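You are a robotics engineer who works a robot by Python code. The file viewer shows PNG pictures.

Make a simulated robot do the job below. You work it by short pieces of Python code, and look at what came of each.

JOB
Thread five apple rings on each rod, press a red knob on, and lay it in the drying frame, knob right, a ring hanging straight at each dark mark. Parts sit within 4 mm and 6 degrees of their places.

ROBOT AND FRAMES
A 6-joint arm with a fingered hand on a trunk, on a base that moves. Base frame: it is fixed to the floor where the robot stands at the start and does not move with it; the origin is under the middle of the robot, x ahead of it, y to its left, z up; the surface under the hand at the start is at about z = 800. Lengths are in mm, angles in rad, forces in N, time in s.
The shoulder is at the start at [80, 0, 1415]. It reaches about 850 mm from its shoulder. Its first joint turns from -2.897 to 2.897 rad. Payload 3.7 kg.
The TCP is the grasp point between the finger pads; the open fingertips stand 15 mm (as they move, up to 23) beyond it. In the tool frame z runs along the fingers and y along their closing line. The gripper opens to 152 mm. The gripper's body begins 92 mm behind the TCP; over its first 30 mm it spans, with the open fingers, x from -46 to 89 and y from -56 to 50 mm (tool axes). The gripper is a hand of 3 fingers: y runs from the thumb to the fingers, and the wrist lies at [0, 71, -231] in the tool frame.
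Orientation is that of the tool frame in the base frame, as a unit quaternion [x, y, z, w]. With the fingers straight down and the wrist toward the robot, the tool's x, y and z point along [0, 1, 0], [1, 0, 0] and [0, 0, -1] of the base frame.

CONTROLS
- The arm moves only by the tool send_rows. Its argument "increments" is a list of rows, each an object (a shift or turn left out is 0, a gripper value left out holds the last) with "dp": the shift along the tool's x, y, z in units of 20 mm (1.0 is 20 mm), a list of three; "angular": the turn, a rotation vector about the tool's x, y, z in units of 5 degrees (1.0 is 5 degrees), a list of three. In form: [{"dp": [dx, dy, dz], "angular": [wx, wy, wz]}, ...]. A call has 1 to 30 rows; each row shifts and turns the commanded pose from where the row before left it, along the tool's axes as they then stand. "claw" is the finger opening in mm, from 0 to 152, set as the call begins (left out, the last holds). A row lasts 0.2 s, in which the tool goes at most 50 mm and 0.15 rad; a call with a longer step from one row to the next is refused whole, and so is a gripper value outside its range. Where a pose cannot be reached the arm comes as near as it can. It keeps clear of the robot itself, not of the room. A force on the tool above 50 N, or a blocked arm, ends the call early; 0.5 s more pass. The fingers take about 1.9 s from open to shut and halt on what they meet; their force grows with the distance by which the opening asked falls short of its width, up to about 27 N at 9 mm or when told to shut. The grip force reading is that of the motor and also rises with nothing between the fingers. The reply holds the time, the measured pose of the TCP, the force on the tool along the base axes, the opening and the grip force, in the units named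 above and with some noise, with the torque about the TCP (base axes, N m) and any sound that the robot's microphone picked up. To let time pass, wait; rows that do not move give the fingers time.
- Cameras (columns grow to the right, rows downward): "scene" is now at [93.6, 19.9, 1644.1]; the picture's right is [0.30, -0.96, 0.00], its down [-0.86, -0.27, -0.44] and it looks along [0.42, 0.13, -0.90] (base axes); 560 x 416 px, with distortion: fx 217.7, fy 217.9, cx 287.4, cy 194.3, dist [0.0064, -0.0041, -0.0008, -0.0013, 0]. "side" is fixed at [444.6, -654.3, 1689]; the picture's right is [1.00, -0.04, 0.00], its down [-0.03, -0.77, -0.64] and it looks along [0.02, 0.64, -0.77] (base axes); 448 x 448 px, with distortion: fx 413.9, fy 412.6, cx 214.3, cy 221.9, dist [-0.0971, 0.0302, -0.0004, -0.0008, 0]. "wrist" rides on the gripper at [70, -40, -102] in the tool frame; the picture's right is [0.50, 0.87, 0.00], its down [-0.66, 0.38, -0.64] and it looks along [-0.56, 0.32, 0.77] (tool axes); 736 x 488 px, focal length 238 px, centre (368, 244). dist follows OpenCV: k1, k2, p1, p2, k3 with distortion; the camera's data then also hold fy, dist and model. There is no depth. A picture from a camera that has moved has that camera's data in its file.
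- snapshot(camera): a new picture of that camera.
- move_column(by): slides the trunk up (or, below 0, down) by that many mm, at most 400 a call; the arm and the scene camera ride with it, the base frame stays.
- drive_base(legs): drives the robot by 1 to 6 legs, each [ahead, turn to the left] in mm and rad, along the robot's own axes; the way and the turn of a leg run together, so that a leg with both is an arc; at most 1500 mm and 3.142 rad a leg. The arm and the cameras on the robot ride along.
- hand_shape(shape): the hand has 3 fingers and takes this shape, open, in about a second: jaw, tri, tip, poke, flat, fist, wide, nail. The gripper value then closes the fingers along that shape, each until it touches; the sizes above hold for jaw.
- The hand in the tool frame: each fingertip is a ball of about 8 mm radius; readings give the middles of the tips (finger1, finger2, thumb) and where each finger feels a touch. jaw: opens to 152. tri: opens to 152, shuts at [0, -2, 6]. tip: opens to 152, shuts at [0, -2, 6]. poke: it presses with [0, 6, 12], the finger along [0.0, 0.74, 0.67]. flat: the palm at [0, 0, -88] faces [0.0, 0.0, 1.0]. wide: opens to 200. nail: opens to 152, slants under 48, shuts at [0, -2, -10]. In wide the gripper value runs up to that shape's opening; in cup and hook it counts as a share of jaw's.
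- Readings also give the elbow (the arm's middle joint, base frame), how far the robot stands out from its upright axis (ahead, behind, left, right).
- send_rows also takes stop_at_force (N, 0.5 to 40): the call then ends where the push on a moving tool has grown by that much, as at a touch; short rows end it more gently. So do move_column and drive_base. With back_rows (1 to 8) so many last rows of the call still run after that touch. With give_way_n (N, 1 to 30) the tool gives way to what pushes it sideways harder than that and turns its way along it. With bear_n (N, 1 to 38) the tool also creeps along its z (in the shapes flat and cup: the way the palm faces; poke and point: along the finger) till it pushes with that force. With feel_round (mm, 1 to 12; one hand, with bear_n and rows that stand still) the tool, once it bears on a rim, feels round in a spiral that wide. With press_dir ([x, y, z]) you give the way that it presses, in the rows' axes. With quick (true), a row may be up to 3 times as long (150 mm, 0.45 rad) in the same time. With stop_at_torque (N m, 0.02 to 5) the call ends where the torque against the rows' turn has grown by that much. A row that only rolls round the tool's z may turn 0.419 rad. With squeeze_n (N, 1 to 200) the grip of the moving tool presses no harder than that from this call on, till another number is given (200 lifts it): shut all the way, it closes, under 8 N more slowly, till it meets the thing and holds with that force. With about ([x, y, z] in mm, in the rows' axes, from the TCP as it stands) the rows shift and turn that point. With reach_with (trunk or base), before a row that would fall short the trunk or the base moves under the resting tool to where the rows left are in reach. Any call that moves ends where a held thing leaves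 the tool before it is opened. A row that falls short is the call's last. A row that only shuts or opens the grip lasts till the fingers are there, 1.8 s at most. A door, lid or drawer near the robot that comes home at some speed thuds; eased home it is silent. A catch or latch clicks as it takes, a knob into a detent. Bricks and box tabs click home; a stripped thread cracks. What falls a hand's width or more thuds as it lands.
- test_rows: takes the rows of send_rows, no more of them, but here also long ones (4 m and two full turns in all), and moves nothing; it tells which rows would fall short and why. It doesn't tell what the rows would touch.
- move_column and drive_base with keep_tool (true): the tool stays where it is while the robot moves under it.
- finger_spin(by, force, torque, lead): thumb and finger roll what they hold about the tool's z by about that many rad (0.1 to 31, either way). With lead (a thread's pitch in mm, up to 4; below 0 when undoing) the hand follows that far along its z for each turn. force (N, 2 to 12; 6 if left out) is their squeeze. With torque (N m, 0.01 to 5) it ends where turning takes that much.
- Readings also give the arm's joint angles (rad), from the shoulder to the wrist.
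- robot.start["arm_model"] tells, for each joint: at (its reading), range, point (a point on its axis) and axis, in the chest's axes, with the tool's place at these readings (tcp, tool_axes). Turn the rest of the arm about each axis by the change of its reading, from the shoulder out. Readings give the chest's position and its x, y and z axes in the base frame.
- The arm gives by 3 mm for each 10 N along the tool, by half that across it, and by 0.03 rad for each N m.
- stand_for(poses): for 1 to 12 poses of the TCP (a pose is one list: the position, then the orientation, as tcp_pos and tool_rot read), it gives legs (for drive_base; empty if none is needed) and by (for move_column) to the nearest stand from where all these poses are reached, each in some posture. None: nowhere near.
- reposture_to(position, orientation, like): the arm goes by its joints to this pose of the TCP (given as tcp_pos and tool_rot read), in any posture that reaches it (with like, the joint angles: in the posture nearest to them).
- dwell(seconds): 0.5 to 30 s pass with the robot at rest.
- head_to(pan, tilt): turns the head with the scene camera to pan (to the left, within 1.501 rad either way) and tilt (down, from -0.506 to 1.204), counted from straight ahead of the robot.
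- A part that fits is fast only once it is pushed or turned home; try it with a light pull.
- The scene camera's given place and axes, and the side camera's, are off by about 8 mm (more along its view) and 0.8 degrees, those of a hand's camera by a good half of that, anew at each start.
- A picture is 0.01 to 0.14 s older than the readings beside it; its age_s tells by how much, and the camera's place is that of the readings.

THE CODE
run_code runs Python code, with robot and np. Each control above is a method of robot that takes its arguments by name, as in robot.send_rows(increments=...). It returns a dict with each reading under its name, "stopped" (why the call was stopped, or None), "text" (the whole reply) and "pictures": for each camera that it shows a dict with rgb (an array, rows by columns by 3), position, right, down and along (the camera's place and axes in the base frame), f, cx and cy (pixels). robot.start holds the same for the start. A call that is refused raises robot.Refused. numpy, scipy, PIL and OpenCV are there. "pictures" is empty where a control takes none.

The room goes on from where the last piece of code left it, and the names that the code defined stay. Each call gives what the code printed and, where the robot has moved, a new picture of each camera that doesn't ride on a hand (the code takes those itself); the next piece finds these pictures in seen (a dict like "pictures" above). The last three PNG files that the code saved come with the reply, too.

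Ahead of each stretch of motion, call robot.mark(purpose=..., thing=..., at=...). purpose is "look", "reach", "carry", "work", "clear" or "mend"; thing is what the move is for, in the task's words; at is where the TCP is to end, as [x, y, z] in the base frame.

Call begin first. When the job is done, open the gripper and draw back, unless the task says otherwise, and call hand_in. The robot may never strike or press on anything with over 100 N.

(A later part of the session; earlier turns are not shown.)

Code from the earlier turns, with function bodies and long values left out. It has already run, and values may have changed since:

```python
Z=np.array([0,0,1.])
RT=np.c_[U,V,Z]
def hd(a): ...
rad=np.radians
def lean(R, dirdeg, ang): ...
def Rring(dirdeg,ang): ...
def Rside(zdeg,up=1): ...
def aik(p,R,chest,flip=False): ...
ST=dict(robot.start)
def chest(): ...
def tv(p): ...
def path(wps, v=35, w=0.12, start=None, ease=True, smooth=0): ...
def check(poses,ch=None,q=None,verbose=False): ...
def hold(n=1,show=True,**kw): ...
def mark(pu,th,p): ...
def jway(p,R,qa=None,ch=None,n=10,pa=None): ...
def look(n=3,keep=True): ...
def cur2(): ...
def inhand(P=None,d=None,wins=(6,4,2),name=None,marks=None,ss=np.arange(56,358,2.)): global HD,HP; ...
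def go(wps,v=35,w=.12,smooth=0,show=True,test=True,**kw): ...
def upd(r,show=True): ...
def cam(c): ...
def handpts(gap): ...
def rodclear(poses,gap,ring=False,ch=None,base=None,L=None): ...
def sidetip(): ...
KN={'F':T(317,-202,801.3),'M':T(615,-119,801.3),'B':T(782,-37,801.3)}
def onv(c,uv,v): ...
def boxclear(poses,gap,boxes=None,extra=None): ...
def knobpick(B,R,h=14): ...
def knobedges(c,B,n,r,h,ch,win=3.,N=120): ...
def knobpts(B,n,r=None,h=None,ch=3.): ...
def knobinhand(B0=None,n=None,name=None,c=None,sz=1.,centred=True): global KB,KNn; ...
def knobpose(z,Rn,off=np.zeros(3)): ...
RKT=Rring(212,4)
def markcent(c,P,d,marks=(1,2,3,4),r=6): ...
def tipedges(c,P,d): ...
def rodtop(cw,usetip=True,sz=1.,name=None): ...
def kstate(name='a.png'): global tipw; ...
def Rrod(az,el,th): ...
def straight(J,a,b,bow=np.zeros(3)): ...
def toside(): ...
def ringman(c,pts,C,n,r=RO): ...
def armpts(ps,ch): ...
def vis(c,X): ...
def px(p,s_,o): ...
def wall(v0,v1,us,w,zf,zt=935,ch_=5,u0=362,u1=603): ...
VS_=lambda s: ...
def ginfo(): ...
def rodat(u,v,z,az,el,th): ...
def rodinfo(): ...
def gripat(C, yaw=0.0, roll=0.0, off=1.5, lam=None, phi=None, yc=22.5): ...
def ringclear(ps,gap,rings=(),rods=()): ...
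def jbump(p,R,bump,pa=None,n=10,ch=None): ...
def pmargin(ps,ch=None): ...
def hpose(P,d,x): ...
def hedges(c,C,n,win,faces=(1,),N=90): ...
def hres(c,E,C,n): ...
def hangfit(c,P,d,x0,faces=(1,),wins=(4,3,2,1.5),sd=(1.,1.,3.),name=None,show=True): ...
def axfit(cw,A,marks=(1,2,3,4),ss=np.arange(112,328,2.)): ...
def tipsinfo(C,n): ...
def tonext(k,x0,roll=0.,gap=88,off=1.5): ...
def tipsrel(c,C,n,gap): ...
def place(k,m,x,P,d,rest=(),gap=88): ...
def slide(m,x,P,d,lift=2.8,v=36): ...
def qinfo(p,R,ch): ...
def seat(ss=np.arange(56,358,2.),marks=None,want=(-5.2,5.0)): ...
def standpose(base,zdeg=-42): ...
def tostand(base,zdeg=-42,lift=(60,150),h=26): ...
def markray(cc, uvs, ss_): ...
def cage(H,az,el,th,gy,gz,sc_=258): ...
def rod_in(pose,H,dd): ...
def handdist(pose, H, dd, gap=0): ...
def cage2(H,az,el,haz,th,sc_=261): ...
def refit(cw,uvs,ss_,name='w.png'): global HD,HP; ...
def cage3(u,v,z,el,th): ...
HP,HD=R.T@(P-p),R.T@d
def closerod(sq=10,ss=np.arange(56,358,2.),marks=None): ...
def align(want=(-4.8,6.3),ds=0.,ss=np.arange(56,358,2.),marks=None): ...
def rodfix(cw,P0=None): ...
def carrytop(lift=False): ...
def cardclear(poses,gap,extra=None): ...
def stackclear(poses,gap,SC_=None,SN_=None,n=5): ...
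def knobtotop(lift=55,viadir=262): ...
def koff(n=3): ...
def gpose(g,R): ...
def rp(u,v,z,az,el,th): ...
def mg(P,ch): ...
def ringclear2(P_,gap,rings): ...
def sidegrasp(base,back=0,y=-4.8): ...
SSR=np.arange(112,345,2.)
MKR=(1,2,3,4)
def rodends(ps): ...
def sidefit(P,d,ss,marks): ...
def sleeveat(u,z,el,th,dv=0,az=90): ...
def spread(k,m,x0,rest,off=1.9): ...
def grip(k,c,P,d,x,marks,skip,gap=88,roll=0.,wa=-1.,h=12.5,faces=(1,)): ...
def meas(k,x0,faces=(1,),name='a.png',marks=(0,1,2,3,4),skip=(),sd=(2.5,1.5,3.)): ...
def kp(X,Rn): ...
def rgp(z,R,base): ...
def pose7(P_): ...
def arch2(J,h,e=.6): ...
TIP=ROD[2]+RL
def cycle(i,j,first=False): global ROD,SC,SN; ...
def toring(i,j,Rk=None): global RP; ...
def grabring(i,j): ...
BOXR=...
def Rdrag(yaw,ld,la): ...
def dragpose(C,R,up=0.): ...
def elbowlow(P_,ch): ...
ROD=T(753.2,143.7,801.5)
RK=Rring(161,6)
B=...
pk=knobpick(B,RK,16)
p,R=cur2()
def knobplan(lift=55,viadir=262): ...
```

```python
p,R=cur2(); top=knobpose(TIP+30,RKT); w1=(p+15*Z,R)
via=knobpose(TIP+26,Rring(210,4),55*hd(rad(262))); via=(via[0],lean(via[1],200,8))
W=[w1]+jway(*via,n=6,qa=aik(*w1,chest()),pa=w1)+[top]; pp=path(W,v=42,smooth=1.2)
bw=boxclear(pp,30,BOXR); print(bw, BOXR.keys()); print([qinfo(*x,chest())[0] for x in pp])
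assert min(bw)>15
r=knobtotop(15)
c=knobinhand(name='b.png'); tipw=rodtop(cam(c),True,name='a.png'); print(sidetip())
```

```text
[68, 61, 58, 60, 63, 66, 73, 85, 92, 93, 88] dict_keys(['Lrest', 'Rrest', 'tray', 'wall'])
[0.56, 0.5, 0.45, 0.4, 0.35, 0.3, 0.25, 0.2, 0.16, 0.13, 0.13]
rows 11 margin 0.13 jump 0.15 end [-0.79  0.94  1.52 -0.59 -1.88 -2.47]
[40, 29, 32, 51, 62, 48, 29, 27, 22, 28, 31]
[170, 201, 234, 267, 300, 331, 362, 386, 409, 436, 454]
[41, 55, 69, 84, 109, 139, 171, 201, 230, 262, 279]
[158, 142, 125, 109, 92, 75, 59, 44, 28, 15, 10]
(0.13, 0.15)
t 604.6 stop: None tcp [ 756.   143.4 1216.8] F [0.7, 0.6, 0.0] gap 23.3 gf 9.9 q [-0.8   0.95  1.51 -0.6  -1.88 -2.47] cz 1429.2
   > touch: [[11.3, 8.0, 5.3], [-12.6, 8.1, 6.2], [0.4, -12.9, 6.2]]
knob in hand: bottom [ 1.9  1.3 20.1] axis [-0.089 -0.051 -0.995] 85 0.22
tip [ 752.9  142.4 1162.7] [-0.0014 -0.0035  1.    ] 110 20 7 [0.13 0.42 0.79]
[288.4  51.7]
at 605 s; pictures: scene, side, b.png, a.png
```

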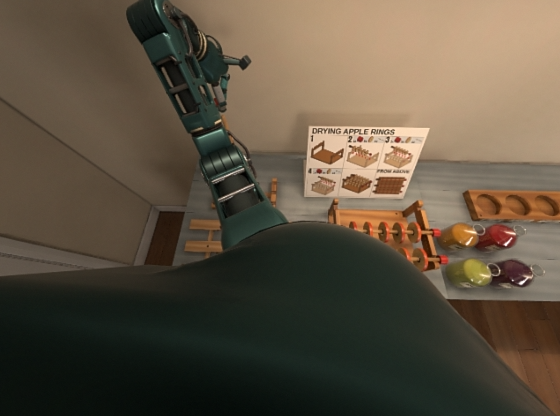

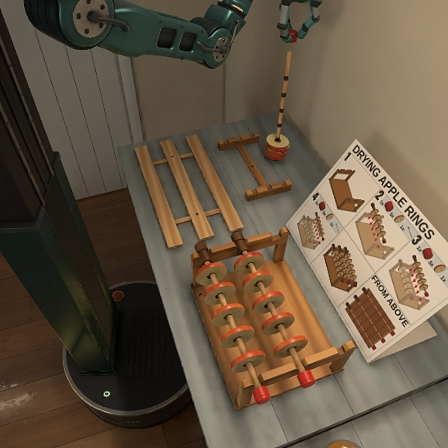

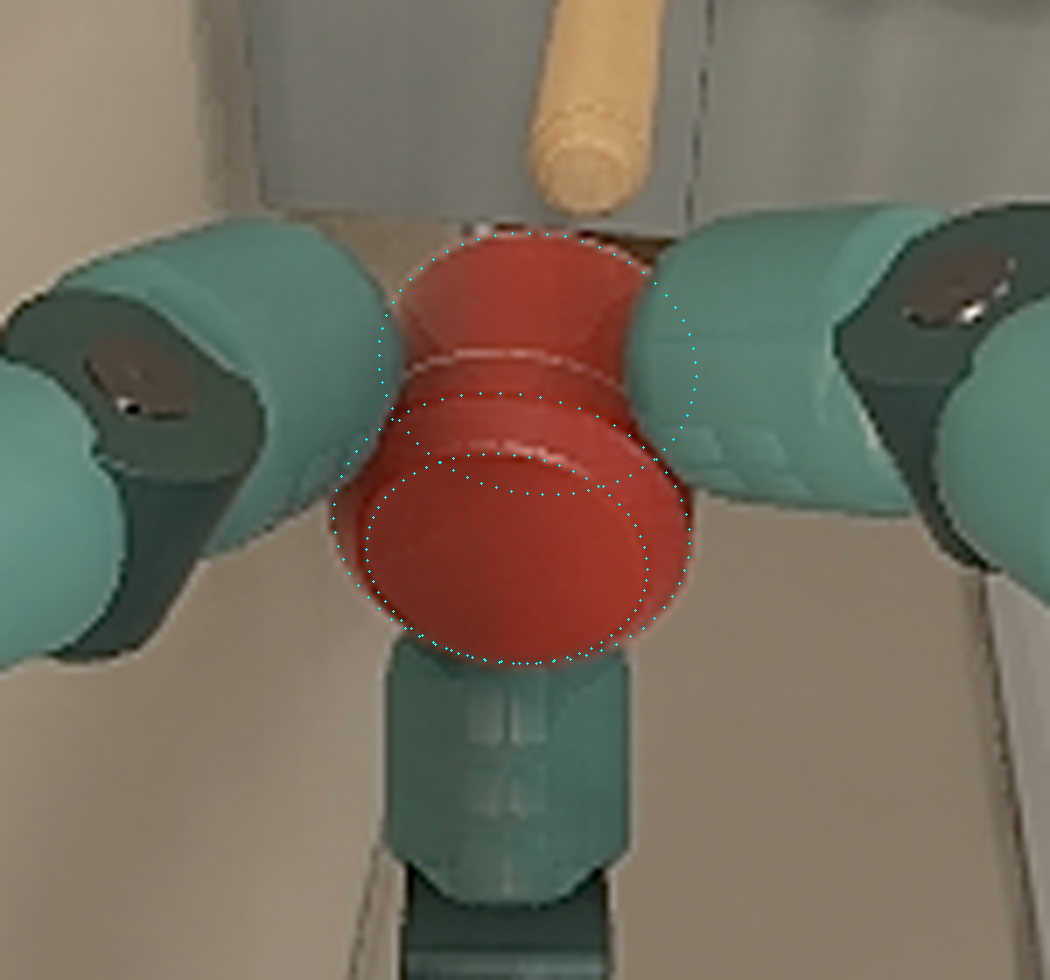

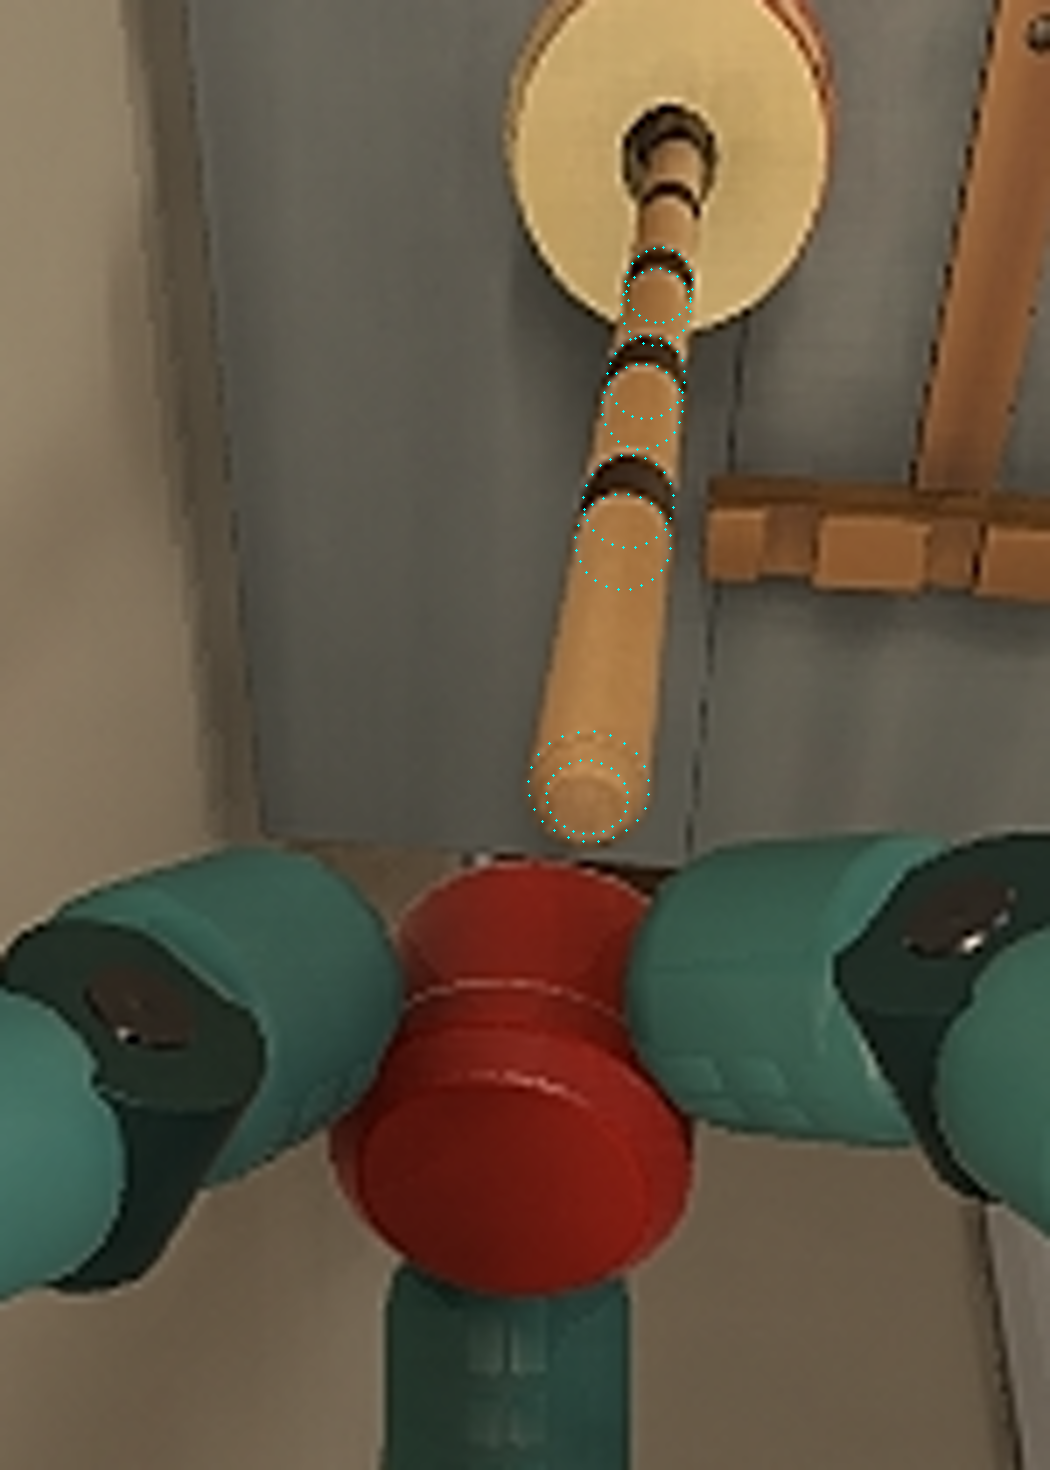

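```python
ts=[tipw]+[rodtop(cam(look()),True) for _ in range(2)]
off=np.mean(ts,0)-ROD; off[2]=0; print(tv(off))
r=go([knobpose(TIP+6,RKT,off)],v=12)
o=koff(); print(tv(o))
```

```text
tip [ 752.9  142.4 1162.7] [-0.0013 -0.0034  1.    ] 110 20 7 [0.13 0.43 0.8 ]
tip [ 752.9  142.4 1162.7] [-0.0013 -0.0035  1.    ] 111 20 7 [0.13 0.42 0.79]
[-0.3 -1.3  0. ]
t 606.7 stop: None tcp [ 754.4  141.5 1187.5] F [1.0, 0.1, 0.5] gap 23.3 gf 9.8 q [-0.79  0.89  1.52 -0.59 -1.83 -2.44] cz 1429.2
   > touch: [[11.2, 8.2, 5.2], [-12.3, 7.8, 6.0], [0.7, -13.1, 6.8]]
knob in hand: bottom [ 1.8  1.4 20.2] axis [-0.089 -0.051 -0.995] 88 0.18
tip [ 753.2  142.6 1163.5] [-0.001  -0.0033  1.    ] 107 20 0 [0.14 0.17 0.1 ]
knob in hand: bottom [ 1.8  1.4 20.2] axis [-0.089 -0.051 -0.995] 87 0.18
tip [ 753.2  142.6 1163.5] [-0.001  -0.0033  1.    ] 109 20 0 [0.14 0.17 0.1 ]
knob in hand: bottom [ 1.8  1.4 20.2] axis [-0.089 -0.051 -0.995] 86 0.18
tip [ 753.2  142.6 1163.5] [-0.001  -0.0033  1.    ] 109 20 0 [0.14 0.17 0.1 ]
[[-0.4 -0.2 -4.4]
 [-0.3 -0.2 -4.4]
 [-0.3 -0.2 -4.4]]
[-0.3 -0.2 -4.4]
at 607 s; pictures: scene, side
```

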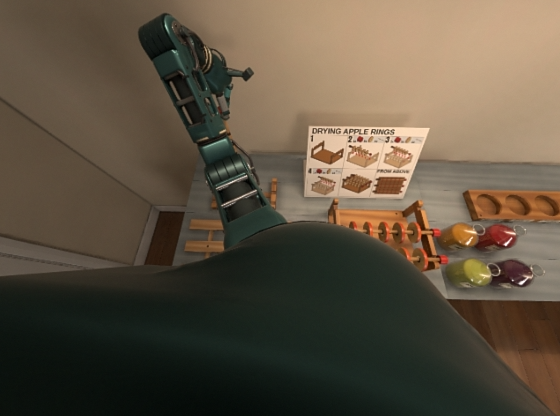

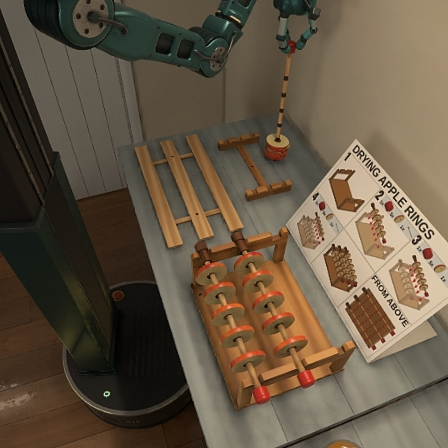

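```python
p,R=cur2()
lat=np.r_[o[:2],0]*.85
inc=[]
for k in range(15):
    d=-1.5*Z+(lat/2 if k<2 else 0)
    inc.append({'dp':(R.T@d/20).tolist()})
mark('work','red knob',p-19*Z)
r=upd(robot.send_rows(increments=inc,stop_at_force=4))
print(r['text'][-400:])
kstate()
```

```text
t 610.3 stop: stopped in row 15: the force on the tool changed by as much as was asked; the commanded pose now lies on the row's line, as far along as the tool got tcp [ 751.2  142.5 1169.3] F [-0.1, 0.2, 0.7] gap 24.0 gf 12.9 q [-0.8   0.85  1.52 -0.58 -1.81 -2.42] cz 1429.2
   > touch: [[12.1, 8.0, 4.8], [-12.6, 8.3, 6.0], [0.8, -11.3, 5.9]]
   > heard: snap
   > stopped in row 15: the force on the tool changed by as much as was asked; the commanded pose now lies on the row's line, as far along as the tool got
0.0]
robot x, y, heading: [173.9, 0.2, -0.001]
stands out: [567.0, 268.0, 413.0, 304.0]
chest position: [174.2, 0.5, 1429.2]
chest axes: [[1.0, -0.0024, -0.0001], [0.0024, 1.0, -0.0002], [0.0001, 0.0002, 1.0]]
head pan, tilt: [0.3, 1.117]
heard: snap
stopped in row 15: the force on the tool changed by as much as was asked; the commanded pose now lies on the row's line, as far along as the tool got
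knob in hand: bottom [ 1.9  1.4 19.8] axis [-0.089 -0.051 -0.995] 87 0.23
tip [ 751.1  143.2 1162.1] [-0.0033 -0.002   1.    ] 95 20 0 [0.23 0.81 1.54]
knob bottom [ 750.9  142.2 1149.8] depth 13.7 tip-knob [ 0.2  1.  12.3] [[17.0, 9.8, 4.8], [-17.4, 10.2, 5.3], [0.4, -18.4, 6.0]]
at 610 s; pictures: scene, side, a.png
```

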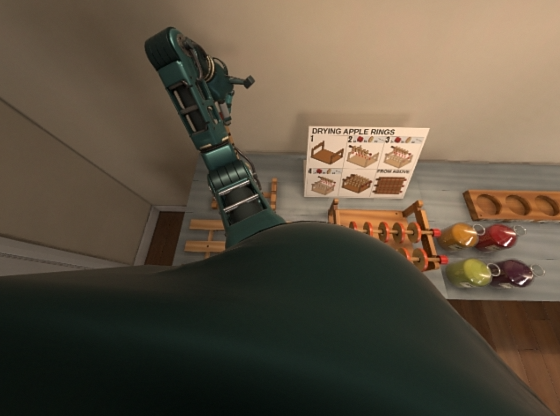

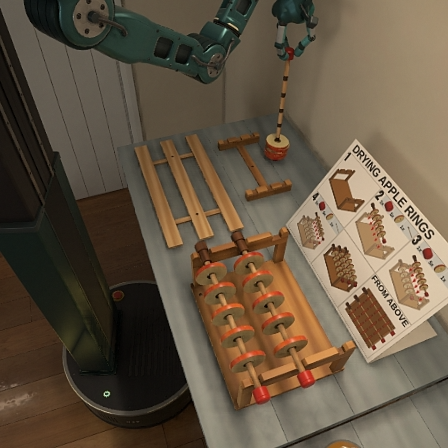

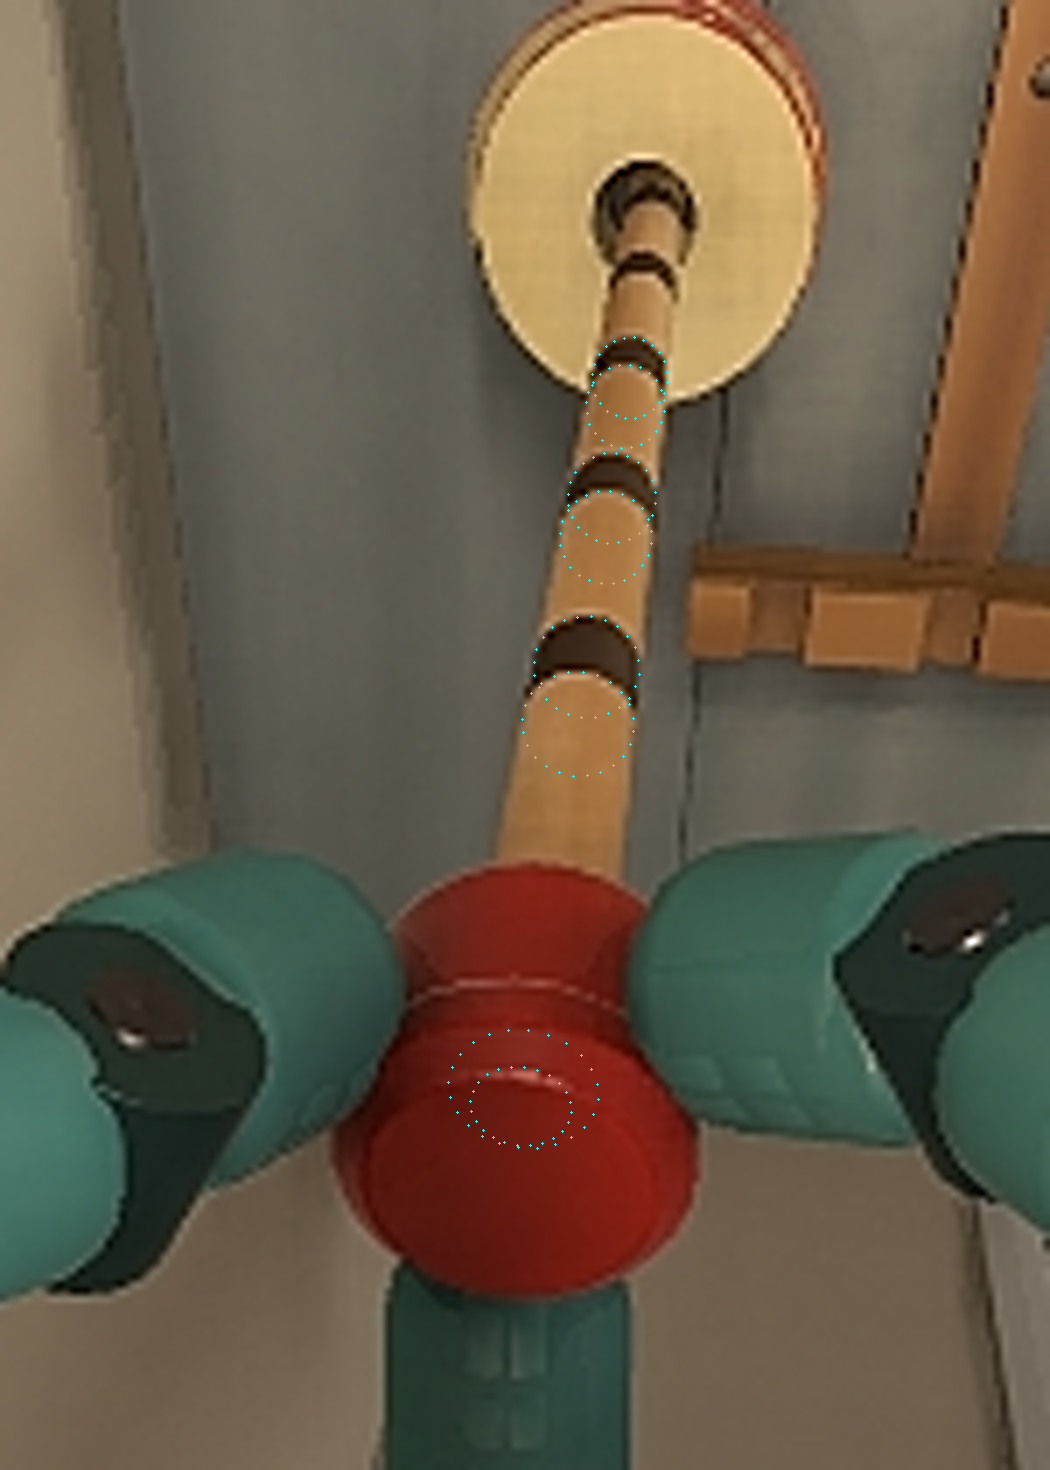

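```python
print(HP,HD); HP2,HD2=HP.copy(),HD.copy()
RG=Rside(30,-1); SG=160.
HP=np.array([160,-4.8,6.5]); HD=np.array([-1.,0,0])
def chz(z): c_=chest().copy(); c_[2]=z; return c_
print(tv(chest()))
for cz in (1440,1465,1490):
    ch=chz(cz); print('cz',cz)
    g=sidegrasp(ROD,0); pr=sidegrasp(ROD,45)
    print(' pre',qinfo(*pr,ch),'\n grasp',qinfo(*g,ch),'\n lift',qinfo(g[0]+45*Z,g[1],ch))
    for a in [(700,70,1065,108,-58,-89),(660,-60,1095,90,-10,-87),(615,-205,1140,72,48,-85),(574,-357,995,90,0,-68)]:
        print(' ',a,qinfo(*rodat(*a),ch))
    for a in [(574,937,-6.8,-50),(574,925,0,-42)]:
        print(' ',a,qinfo(*sleeveat(*a),ch))
```

```text
[-156.02660732   -6.08922245   22.5001354 ] [ 0.99367834 -0.0083395  -0.11195452]
[ 167.2  -49.  1429.2]
cz 1440
 pre (0.86, [-0.84, 0.02, 1.13, -2.0, -0.82, 0.59]) 
 grasp (0.82, [-0.84, 0.17, 0.93, -2.04, -0.84, 0.65]) 
 lift (1.03, [-0.84, 0.09, 1.24, -1.84, -0.76, 0.36])
  (700, 70, 1065, 108, -58, -89) (0.68, [-0.85, -0.14, 1.89, -1.02, -1.02, -0.02])
  (660, -60, 1095, 90, -10, -87) (0.26, [-0.43, -0.3, 2.3, -0.24, -1.2, 0.06])
  (615, -205, 1140, 72, 48, -85) (0.19, [0.49, -0.28, 2.38, 0.91, -1.47, 0.12])
  (574, -357, 995, 90, 0, -68) (0.34, [0.83, 0.07, 1.83, 0.44, -1.66, -1.02])
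  (574, 937, -6.8, -50) (0.29, [0.63, 0.1, 1.82, 0.07, -1.72, -0.91])
  (574, 925, 0, -42) (0.18, [0.61, 0.21, 1.65, 0.03, -1.83, -0.89])
cz 1465
 pre (0.76, [-0.84, 0.08, 0.94, -2.1, -0.88, 0.74]) 
 grasp (0.65, [-0.84, 0.26, 0.68, -2.16, -0.92, 0.84]) 
 lift (0.91, [-0.84, 0.13, 1.08, -1.95, -0.79, 0.52])
  (700, 70, 1065, 108, -58, -89) (0.78, [-0.85, -0.14, 1.79, -1.08, -0.97, 0.08])
  (660, -60, 1095, 90, -10, -87) (0.35, [-0.43, -0.32, 2.22, -0.25, -1.1, 0.09])
  (615, -205, 1140, 72, 48, -85) (0.27, [0.49, -0.3, 2.3, 0.93, -1.4, 0.03])
  (574, -357, 995, 90, 0, -68) (0.43, [0.83, 0.06, 1.75, 0.44, -1.58, -1.06])
  (574, 937, -6.8, -50) (0.38, [0.63, 0.09, 1.74, 0.07, -1.63, -0.92])
  (574, 925, 0, -42) (0.27, [0.61, 0.2, 1.56, 0.03, -1.74, -0.89])
cz 1490
 pre (0.65, [-0.84, 0.17, 0.68, -2.21, -0.97, 0.92]) 
 grasp None 
 lift (0.8, [-0.84, 0.19, 0.89, -2.06, -0.85, 0.68])
  (700, 70, 1065, 108, -58, -89) (0.88, [-0.85, -0.14, 1.69, -1.14, -0.93, 0.18])
  (660, -60, 1095, 90, -10, -87) (0.43, [-0.43, -0.33, 2.13, -0.27, -1.01, 0.12])
  (615, -205, 1140, 72, 48, -85) (0.35, [0.49, -0.32, 2.21, 0.94, -1.34, -0.06])
  (574, -357, 995, 90, 0, -68) (0.51, [0.83, 0.05, 1.66, 0.44, -1.49, -1.1])
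  (574, 937, -6.8, -50) (0.47, [0.63, 0.08, 1.65, 0.07, -1.53, -0.93])
  (574, 925, 0, -42) (0.37, [0.61, 0.2, 1.47, 0.03, -1.64, -0.89])
at 610 s; pictures: none, as the robot has not moved
```

```python
p,R=cur2()
mark('clear','red knob',p+36*Z)
r=hold(1,claw=40,squeeze_n=200)
r=upd(robot.move_column(by=float(1466-chest()[2])))
c=look(); cw=cam(c); tipw=rodtop(cw,False,name='a.png')
P3,info=rodfix(cw); print(tv(P3),info)
```

```text
t 611.5 stop: None tcp [ 751.   142.4 1168.8] F [-0.4, 1.2, 0.0] gap 41.3 gf 0.0 q [-0.8   0.85  1.52 -0.58 -1.81 -2.42] cz 1429.2
   > mean force: [0.21, -0.06, 0.66]
t 612.6 stop: None tcp [ 751.5  142.5 1206.4] F [0.8, -1.0, 0.8] gap 41.6 gf 0.1 q [-0.8   0.85  1.52 -0.58 -1.81 -2.42] cz 1465.1
tip [ 752.7  143.4 1163.2] [ 0.e+00 -7.e-04  1.e+00] 88 20 0 [0.19 0.41 0.95]
[752.7 143.4 801.5] (88, 20, array([0.09, 0.07]))
at 613 s; pictures: scene, side, a.png
```

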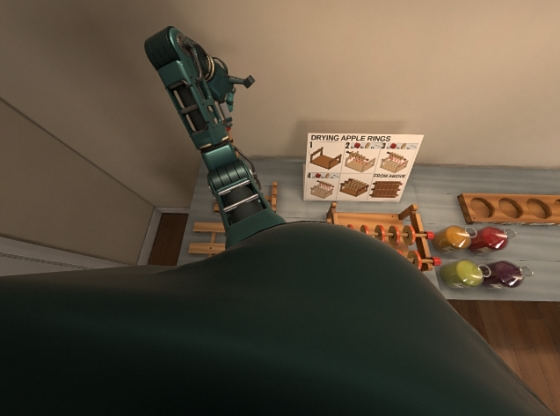

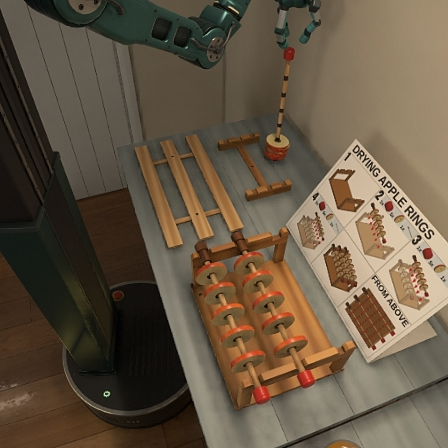

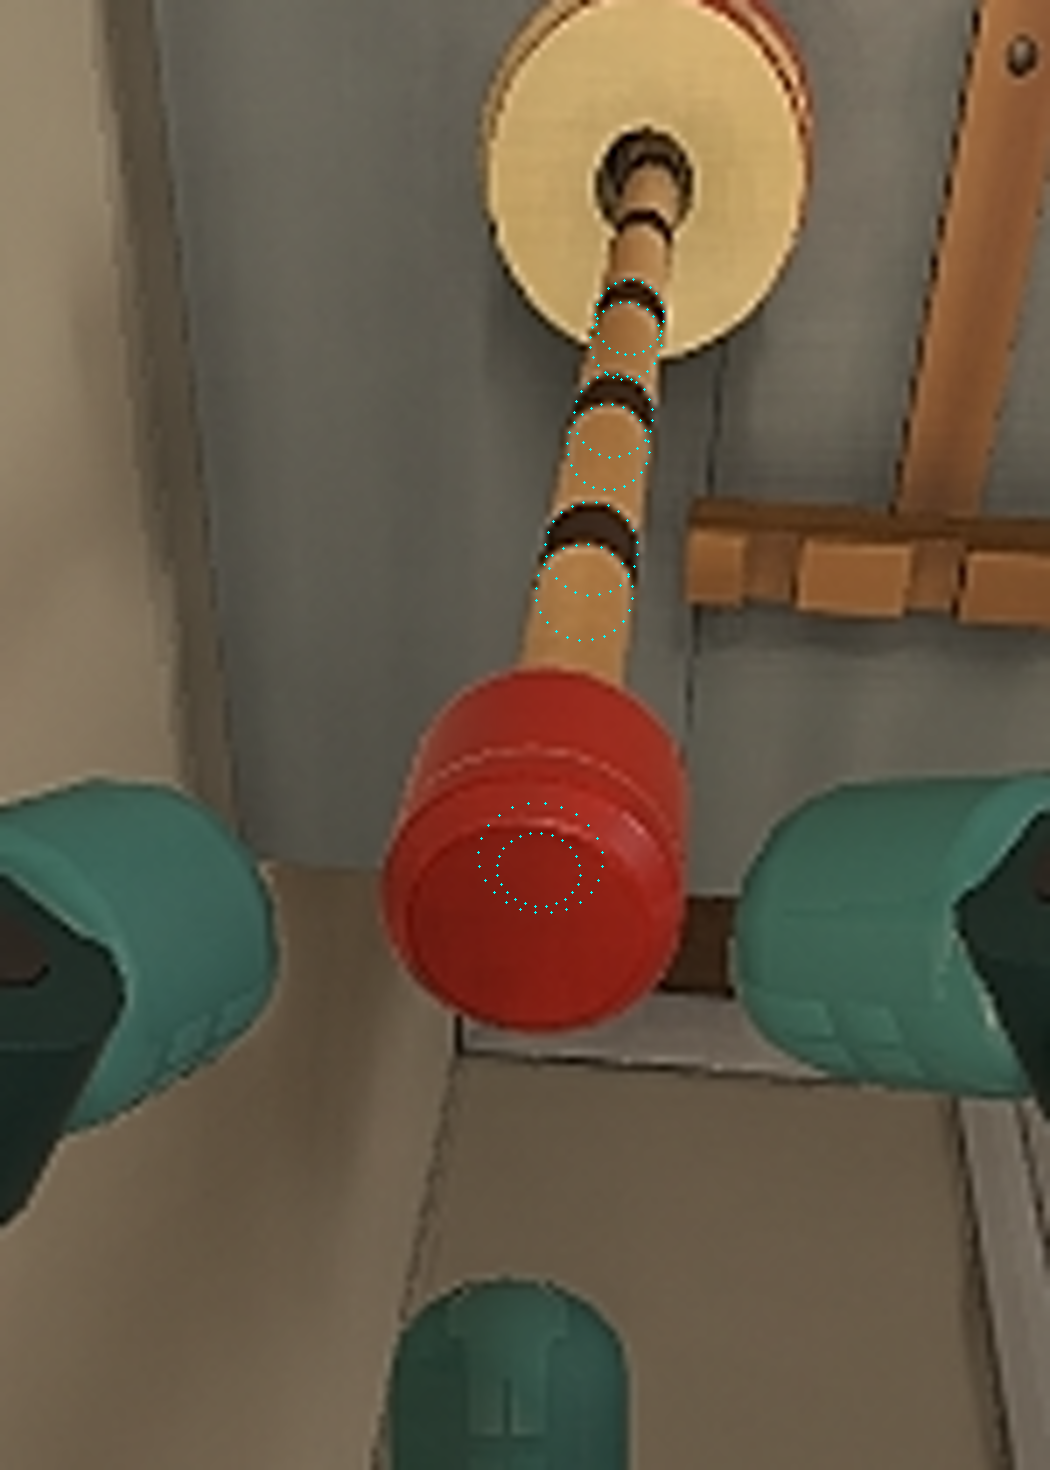

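```python
ROD=P3.copy()
p,R=cur2(); pre=sidegrasp(ROD,45)
J0=jway(*pre,n=14)
for bow in (35*hd(rad(200))+20*Z, 45*hd(rad(205))+25*Z,55*hd(rad(205))+30*Z):
    J=straight(J0,p,pre[0],bow); pp=path(J,v=42,w=.14,smooth=1.)
    check(pp); print(rodclear(pp,40,L=380)); print(stackclear(pp,40)); print(boxclear(pp,40,BOXR),min(boxclear(pp,40)),min(cardclear(pp,40)),pmargin(pp))
```

```text
rows 18 margin 0.16 jump 0.25 end [-0.85  0.08  0.95 -2.09 -0.88  0.74]
[15, 9, 5, 4, 4, 6, 10, 14, 19, 24, 28, 32, 35, 36, 37, 36, 34, 33]
[309, 300, 290, 279, 268, 256, 243, 229, 214, 198, 180, 162, 142, 121, 101, 81, 63, 54]
[94, 106, 120, 134, 146, 153, 157, 162, 167, 171, 176, 179, 175, 142, 111, 82, 56, 43] 237 150 (0.16, 0.25)
rows 18 margin 0.15 jump 0.26 end [-0.85  0.08  0.95 -2.09 -0.88  0.74]
[15, 9, 5, 4, 7, 11, 16, 21, 27, 32, 37, 40, 42, 42, 41, 39, 35, 33]
[309, 301, 292, 282, 272, 260, 248, 235, 220, 204, 187, 168, 148, 126, 105, 83, 63, 54]
[94, 108, 122, 138, 151, 158, 164, 169, 174, 179, 183, 186, 178, 144, 113, 84, 56, 43] 237 150 (0.15, 0.26)
rows 18 margin 0.14 jump 0.26 end [-0.85  0.08  0.95 -2.09 -0.88  0.74]
[15, 9, 6, 7, 11, 17, 23, 30, 37, 42, 46, 49, 49, 48, 46, 41, 36, 33]
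[309, 302, 294, 285, 275, 265, 254, 241, 227, 212, 194, 175, 154, 132, 109, 86, 64, 54]
[95, 110, 125, 142, 156, 165, 171, 177, 183, 188, 192, 195, 182, 148, 115, 85, 57, 43] 235 150 (0.14, 0.26)
at 613 s; pictures: none, as the robot has not moved
```

```python
def knobclear(ps,gap):
    hp,hr=handpts(gap); out=[]
    for p_,R_ in ps:
        X=p_+hp@R_.T; d=X-ROD; ra=np.hypot(d[:,0],d[:,1]); out.append(int((np.hypot(np.clip(ra-12.5,0,None),np.clip(d[:,2]-373,0,None)+np.clip(348-d[:,2],0,None))-hr).min()))
    return out
n=len(J0)
for bow,e in ((45*hd(rad(205))+30*Z,.6),(50*hd(rad(205))+36*Z,.6),(55*hd(rad(205))+36*Z,.7)):
    J=[(p+(pre[0]-p)*(k+1)/n+abs(np.sin(np.pi*((k+1)/n)**.75))*bow,B_) for k,(_,B_) in enumerate(J0)]; pp=path(J,v=42,w=.14,smooth=1.)
    check(pp); print(rodclear(pp,40,L=374)); print(knobclear(pp,40)); print(min(stackclear(pp,40)),min(boxclear(pp,40,BOXR)),min(boxclear(pp,40)),min(cardclear(pp,40)),pmargin(pp))
```

```text
rows 18 margin 0.12 jump 0.25 end [-0.85  0.08  0.95 -2.09 -0.88  0.74]
[20, 16, 14, 13, 14, 18, 21, 25, 28, 31, 33, 35, 36, 37, 37, 36, 34, 33]
[19, 15, 12, 9, 8, 11, 14, 18, 23, 32, 44, 58, 74, 92, 110, 128, 144, 152]
54 43 237 150 (0.12, 0.25)
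rows 18 margin 0.1 jump 0.26 end [-0.85  0.08  0.95 -2.09 -0.88  0.74]
[20, 18, 18, 18, 19, 22, 26, 30, 33, 35, 37, 39, 39, 39, 38, 37, 35, 33]
[19, 18, 16, 14, 13, 15, 19, 23, 26, 33, 43, 57, 73, 91, 109, 127, 144, 152]
54 43 237 150 (0.1, 0.26)
rows 18 margin 0.1 jump 0.26 end [-0.85  0.08  0.95 -2.09 -0.88  0.74]
[20, 19, 19, 20, 22, 26, 30, 34, 38, 40, 42, 42, 42, 42, 40, 38, 35, 33]
[19, 18, 17, 16, 16, 19, 23, 27, 31, 37, 47, 60, 75, 92, 110, 128, 144, 152]
54 43 237 150 (0.1, 0.26)
at 613 s; pictures: none, as the robot has not moved
```

```python
mark('reach','loaded rod',sidegrasp(ROD,0)[0])
r=go(J,v=42,w=.14,smooth=1.,claw=36)
p,R=cur2()
c=inhand(R.T@(ROD-p),R.T@Z,name='a.png',marks=MKR,ss=SSR)
print('rod base',tv(p+R@HP),'axis',((R@HD)@RT).round(4),'at grip',tv(p+R@(HP+160*HD)))
```

```text
t 616.5 stop: None tcp [705.8 119.6 961.8] F [-0.1, -0.8, -0.5] gap 35.1 gf 0.1 q [-0.84  0.08  0.94 -2.11 -0.89  0.75] cz 1465.1
rod in hand: s 160.5 [ 0.  -3.9 52.7] [-1.     -0.0048  0.0056] ([172], [39], 0.1)
rod base [752.9 144.1 800.7] axis [ 0.003 -0.003  1.   ] at grip [753.4 143.6 960.7]
at 617 s; pictures: scene, side, a.png
```

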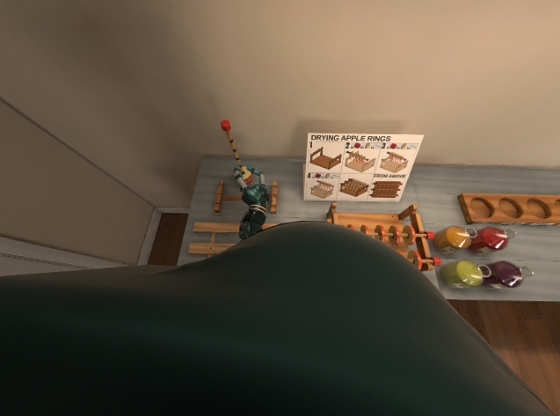

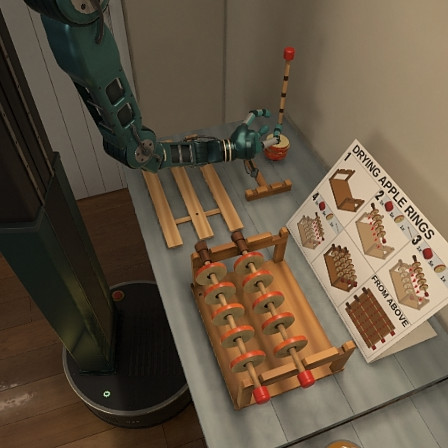

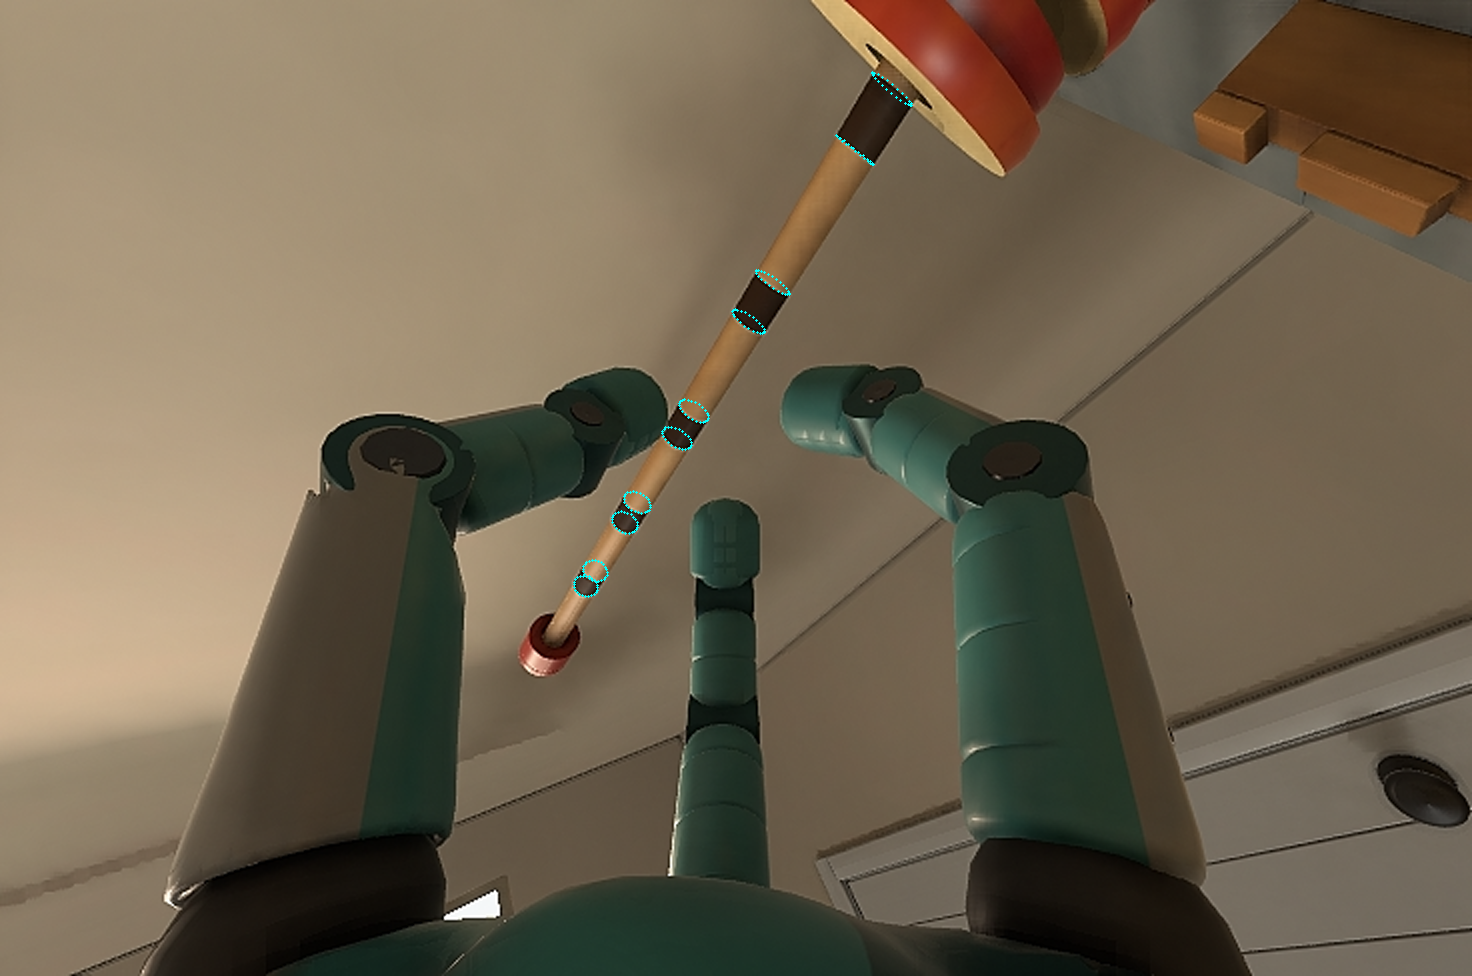

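```python
p,R=cur2(); G3=p+R@(HP+160*HD); base=G3-160*Z
a=sidegrasp(base,12,-5.8); b=sidegrasp(base,0,-4.8)
print(stackclear([a,b],36),boxclear([a,b],36,BOXR))
r=go([a,b],v=10)
p,R=cur2()
c=inhand(R.T@(base-p),R.T@Z,name='a.png',marks=MKR,ss=SSR); print(ST['fingertips'])
```

```text
[39, 34] [49, 52]
t 618.2 stop: None tcp [745.1 144.5 960.9] F [0.4, -0.2, -0.8] gap 35.1 gf 0.0 q [-0.84  0.25  0.7  -2.15 -0.91  0.83] cz 1465.1
rod in hand: s 159.8 [ 0.  -4.9  5.9] [-1.      0.0028 -0.0027] ([166], [33], 0.13)
[[23.5, 13.1, 5.4], [-23.4, 13.2, 6.9], [0.2, -25.9, 6.3]]
at 618 s; pictures: scene, side, a.png
```

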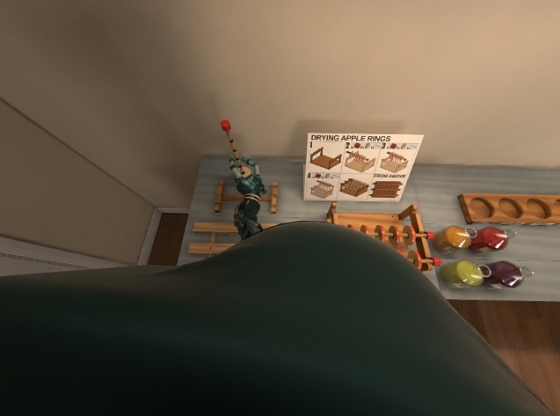

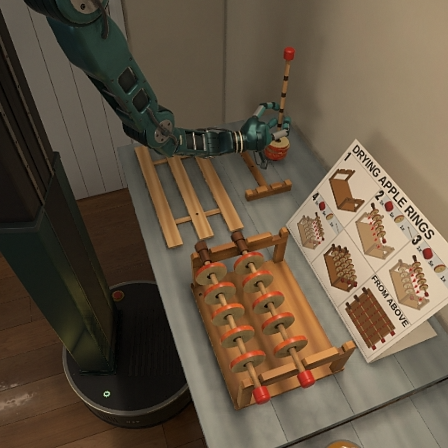

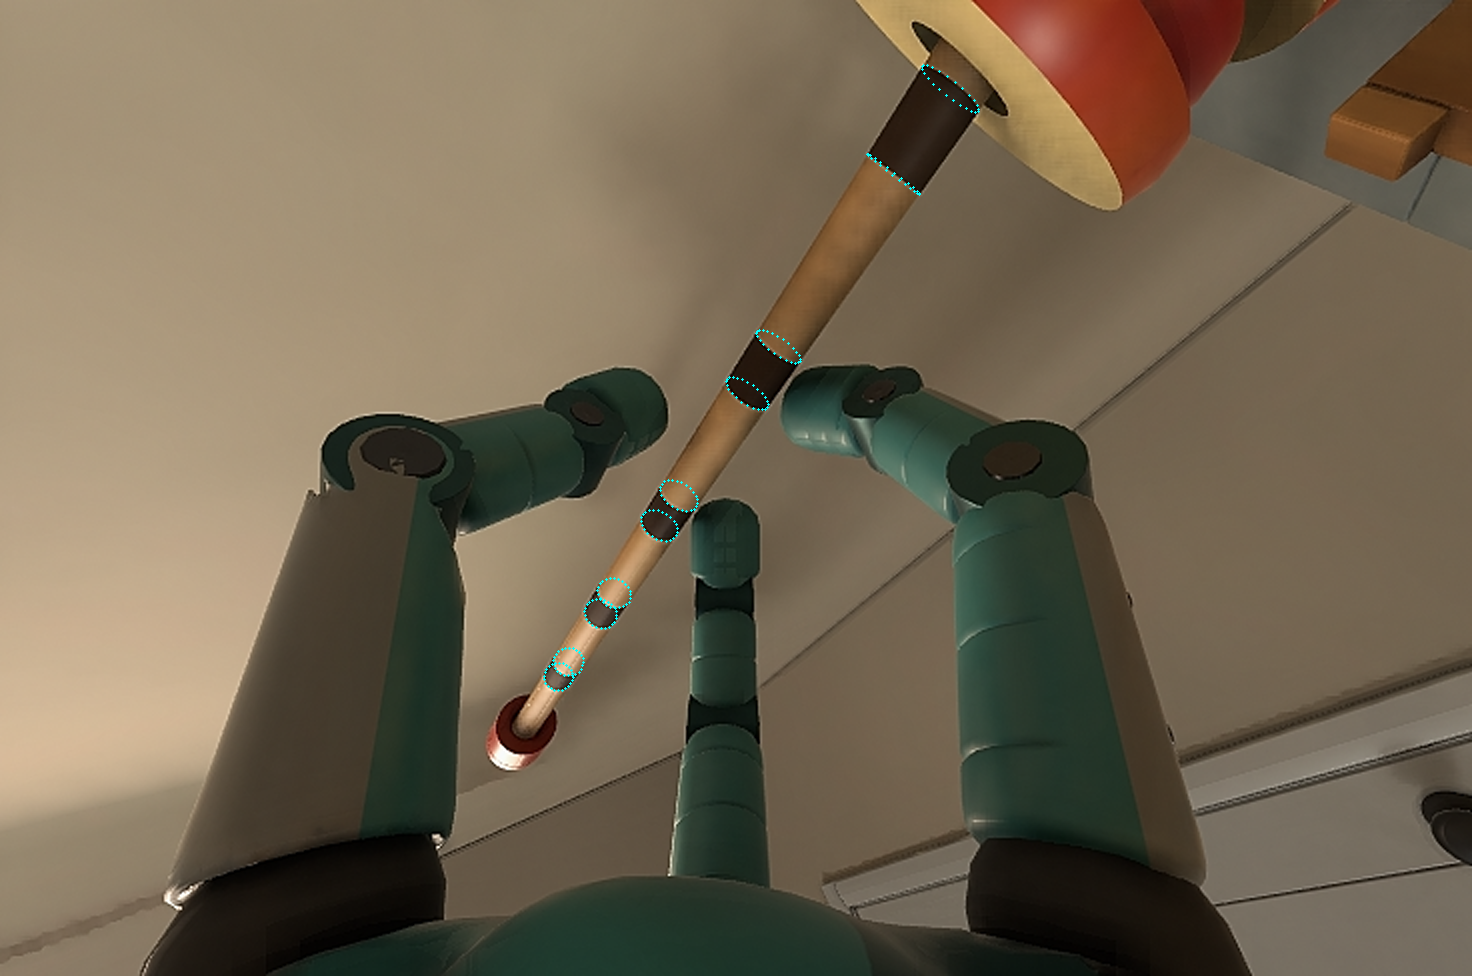

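```python
r=upd(robot.send_rows(increments=[{'dp':[0,0,-.6/20]},{}],claw=0,squeeze_n=2.5))
for _ in range(3):
    if ST['opening'] if 'opening' in ST else False: pass
print(r['text'])
c=inhand(name='a.png',marks=MKR,ss=SSR)
```

```text
t 619.7 stop: None tcp [744.7 145.2 960.3] F [-0.3, -0.2, 0.2] gap 12.4 gf 2.7 q [-0.84  0.25  0.7  -2.15 -0.91  0.82] cz 1465.1
   > touch: [[11.1, 0.2, 7.0], [-10.4, -0.7, 7.1], [-0.2, -11.5, 5.2]]
clock: 619.7
tcp_pos: [672.8, 350.7, 960.3]
tool_rot: [-0.28, 0.65, 0.282, 0.647]
ft_force: [-0.3, -0.2, 0.2]
wrist_torque: [-0.02, -0.01, -0.03]
finger_gap: 12.4
grasp_force: 2.7
shape: jaw
fingertips: [[10.9, 5.9, 6.1], [-10.9, 6.0, 7.5], [0.9, -17.7, 6.4]]
touch: [[11.1, 0.2, 7.0], [-10.4, -0.7, 7.1], [-0.2, -11.5, 5.2]]
joint angles: [-0.836, 0.25, 0.0, 0.702, -2.155, -0.906, 0.824]
elbow: [337.8, 88.8, 1144.8]
trunk travel left (down, up): [-827.0, 13.0]
robot x, y, heading: [173.9, 0.2, -0.001]
stands out: [525.0, 268.0, 374.0, 304.0]
chest position: [175.3, -1.0, 1465.1]
chest axes: [[1.0, -0.0024, 0.0], [0.0024, 1.0, 0.0], [0.0, 0.0, 1.0]]
head pan, tilt: [0.3, 1.117]
rod in hand: s 159.5 [ 0.  -6.5  6.8] [-0.9999 -0.0093 -0.0064] ([137], [33], 0.16)
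at 620 s; pictures: scene, side, a.png
```

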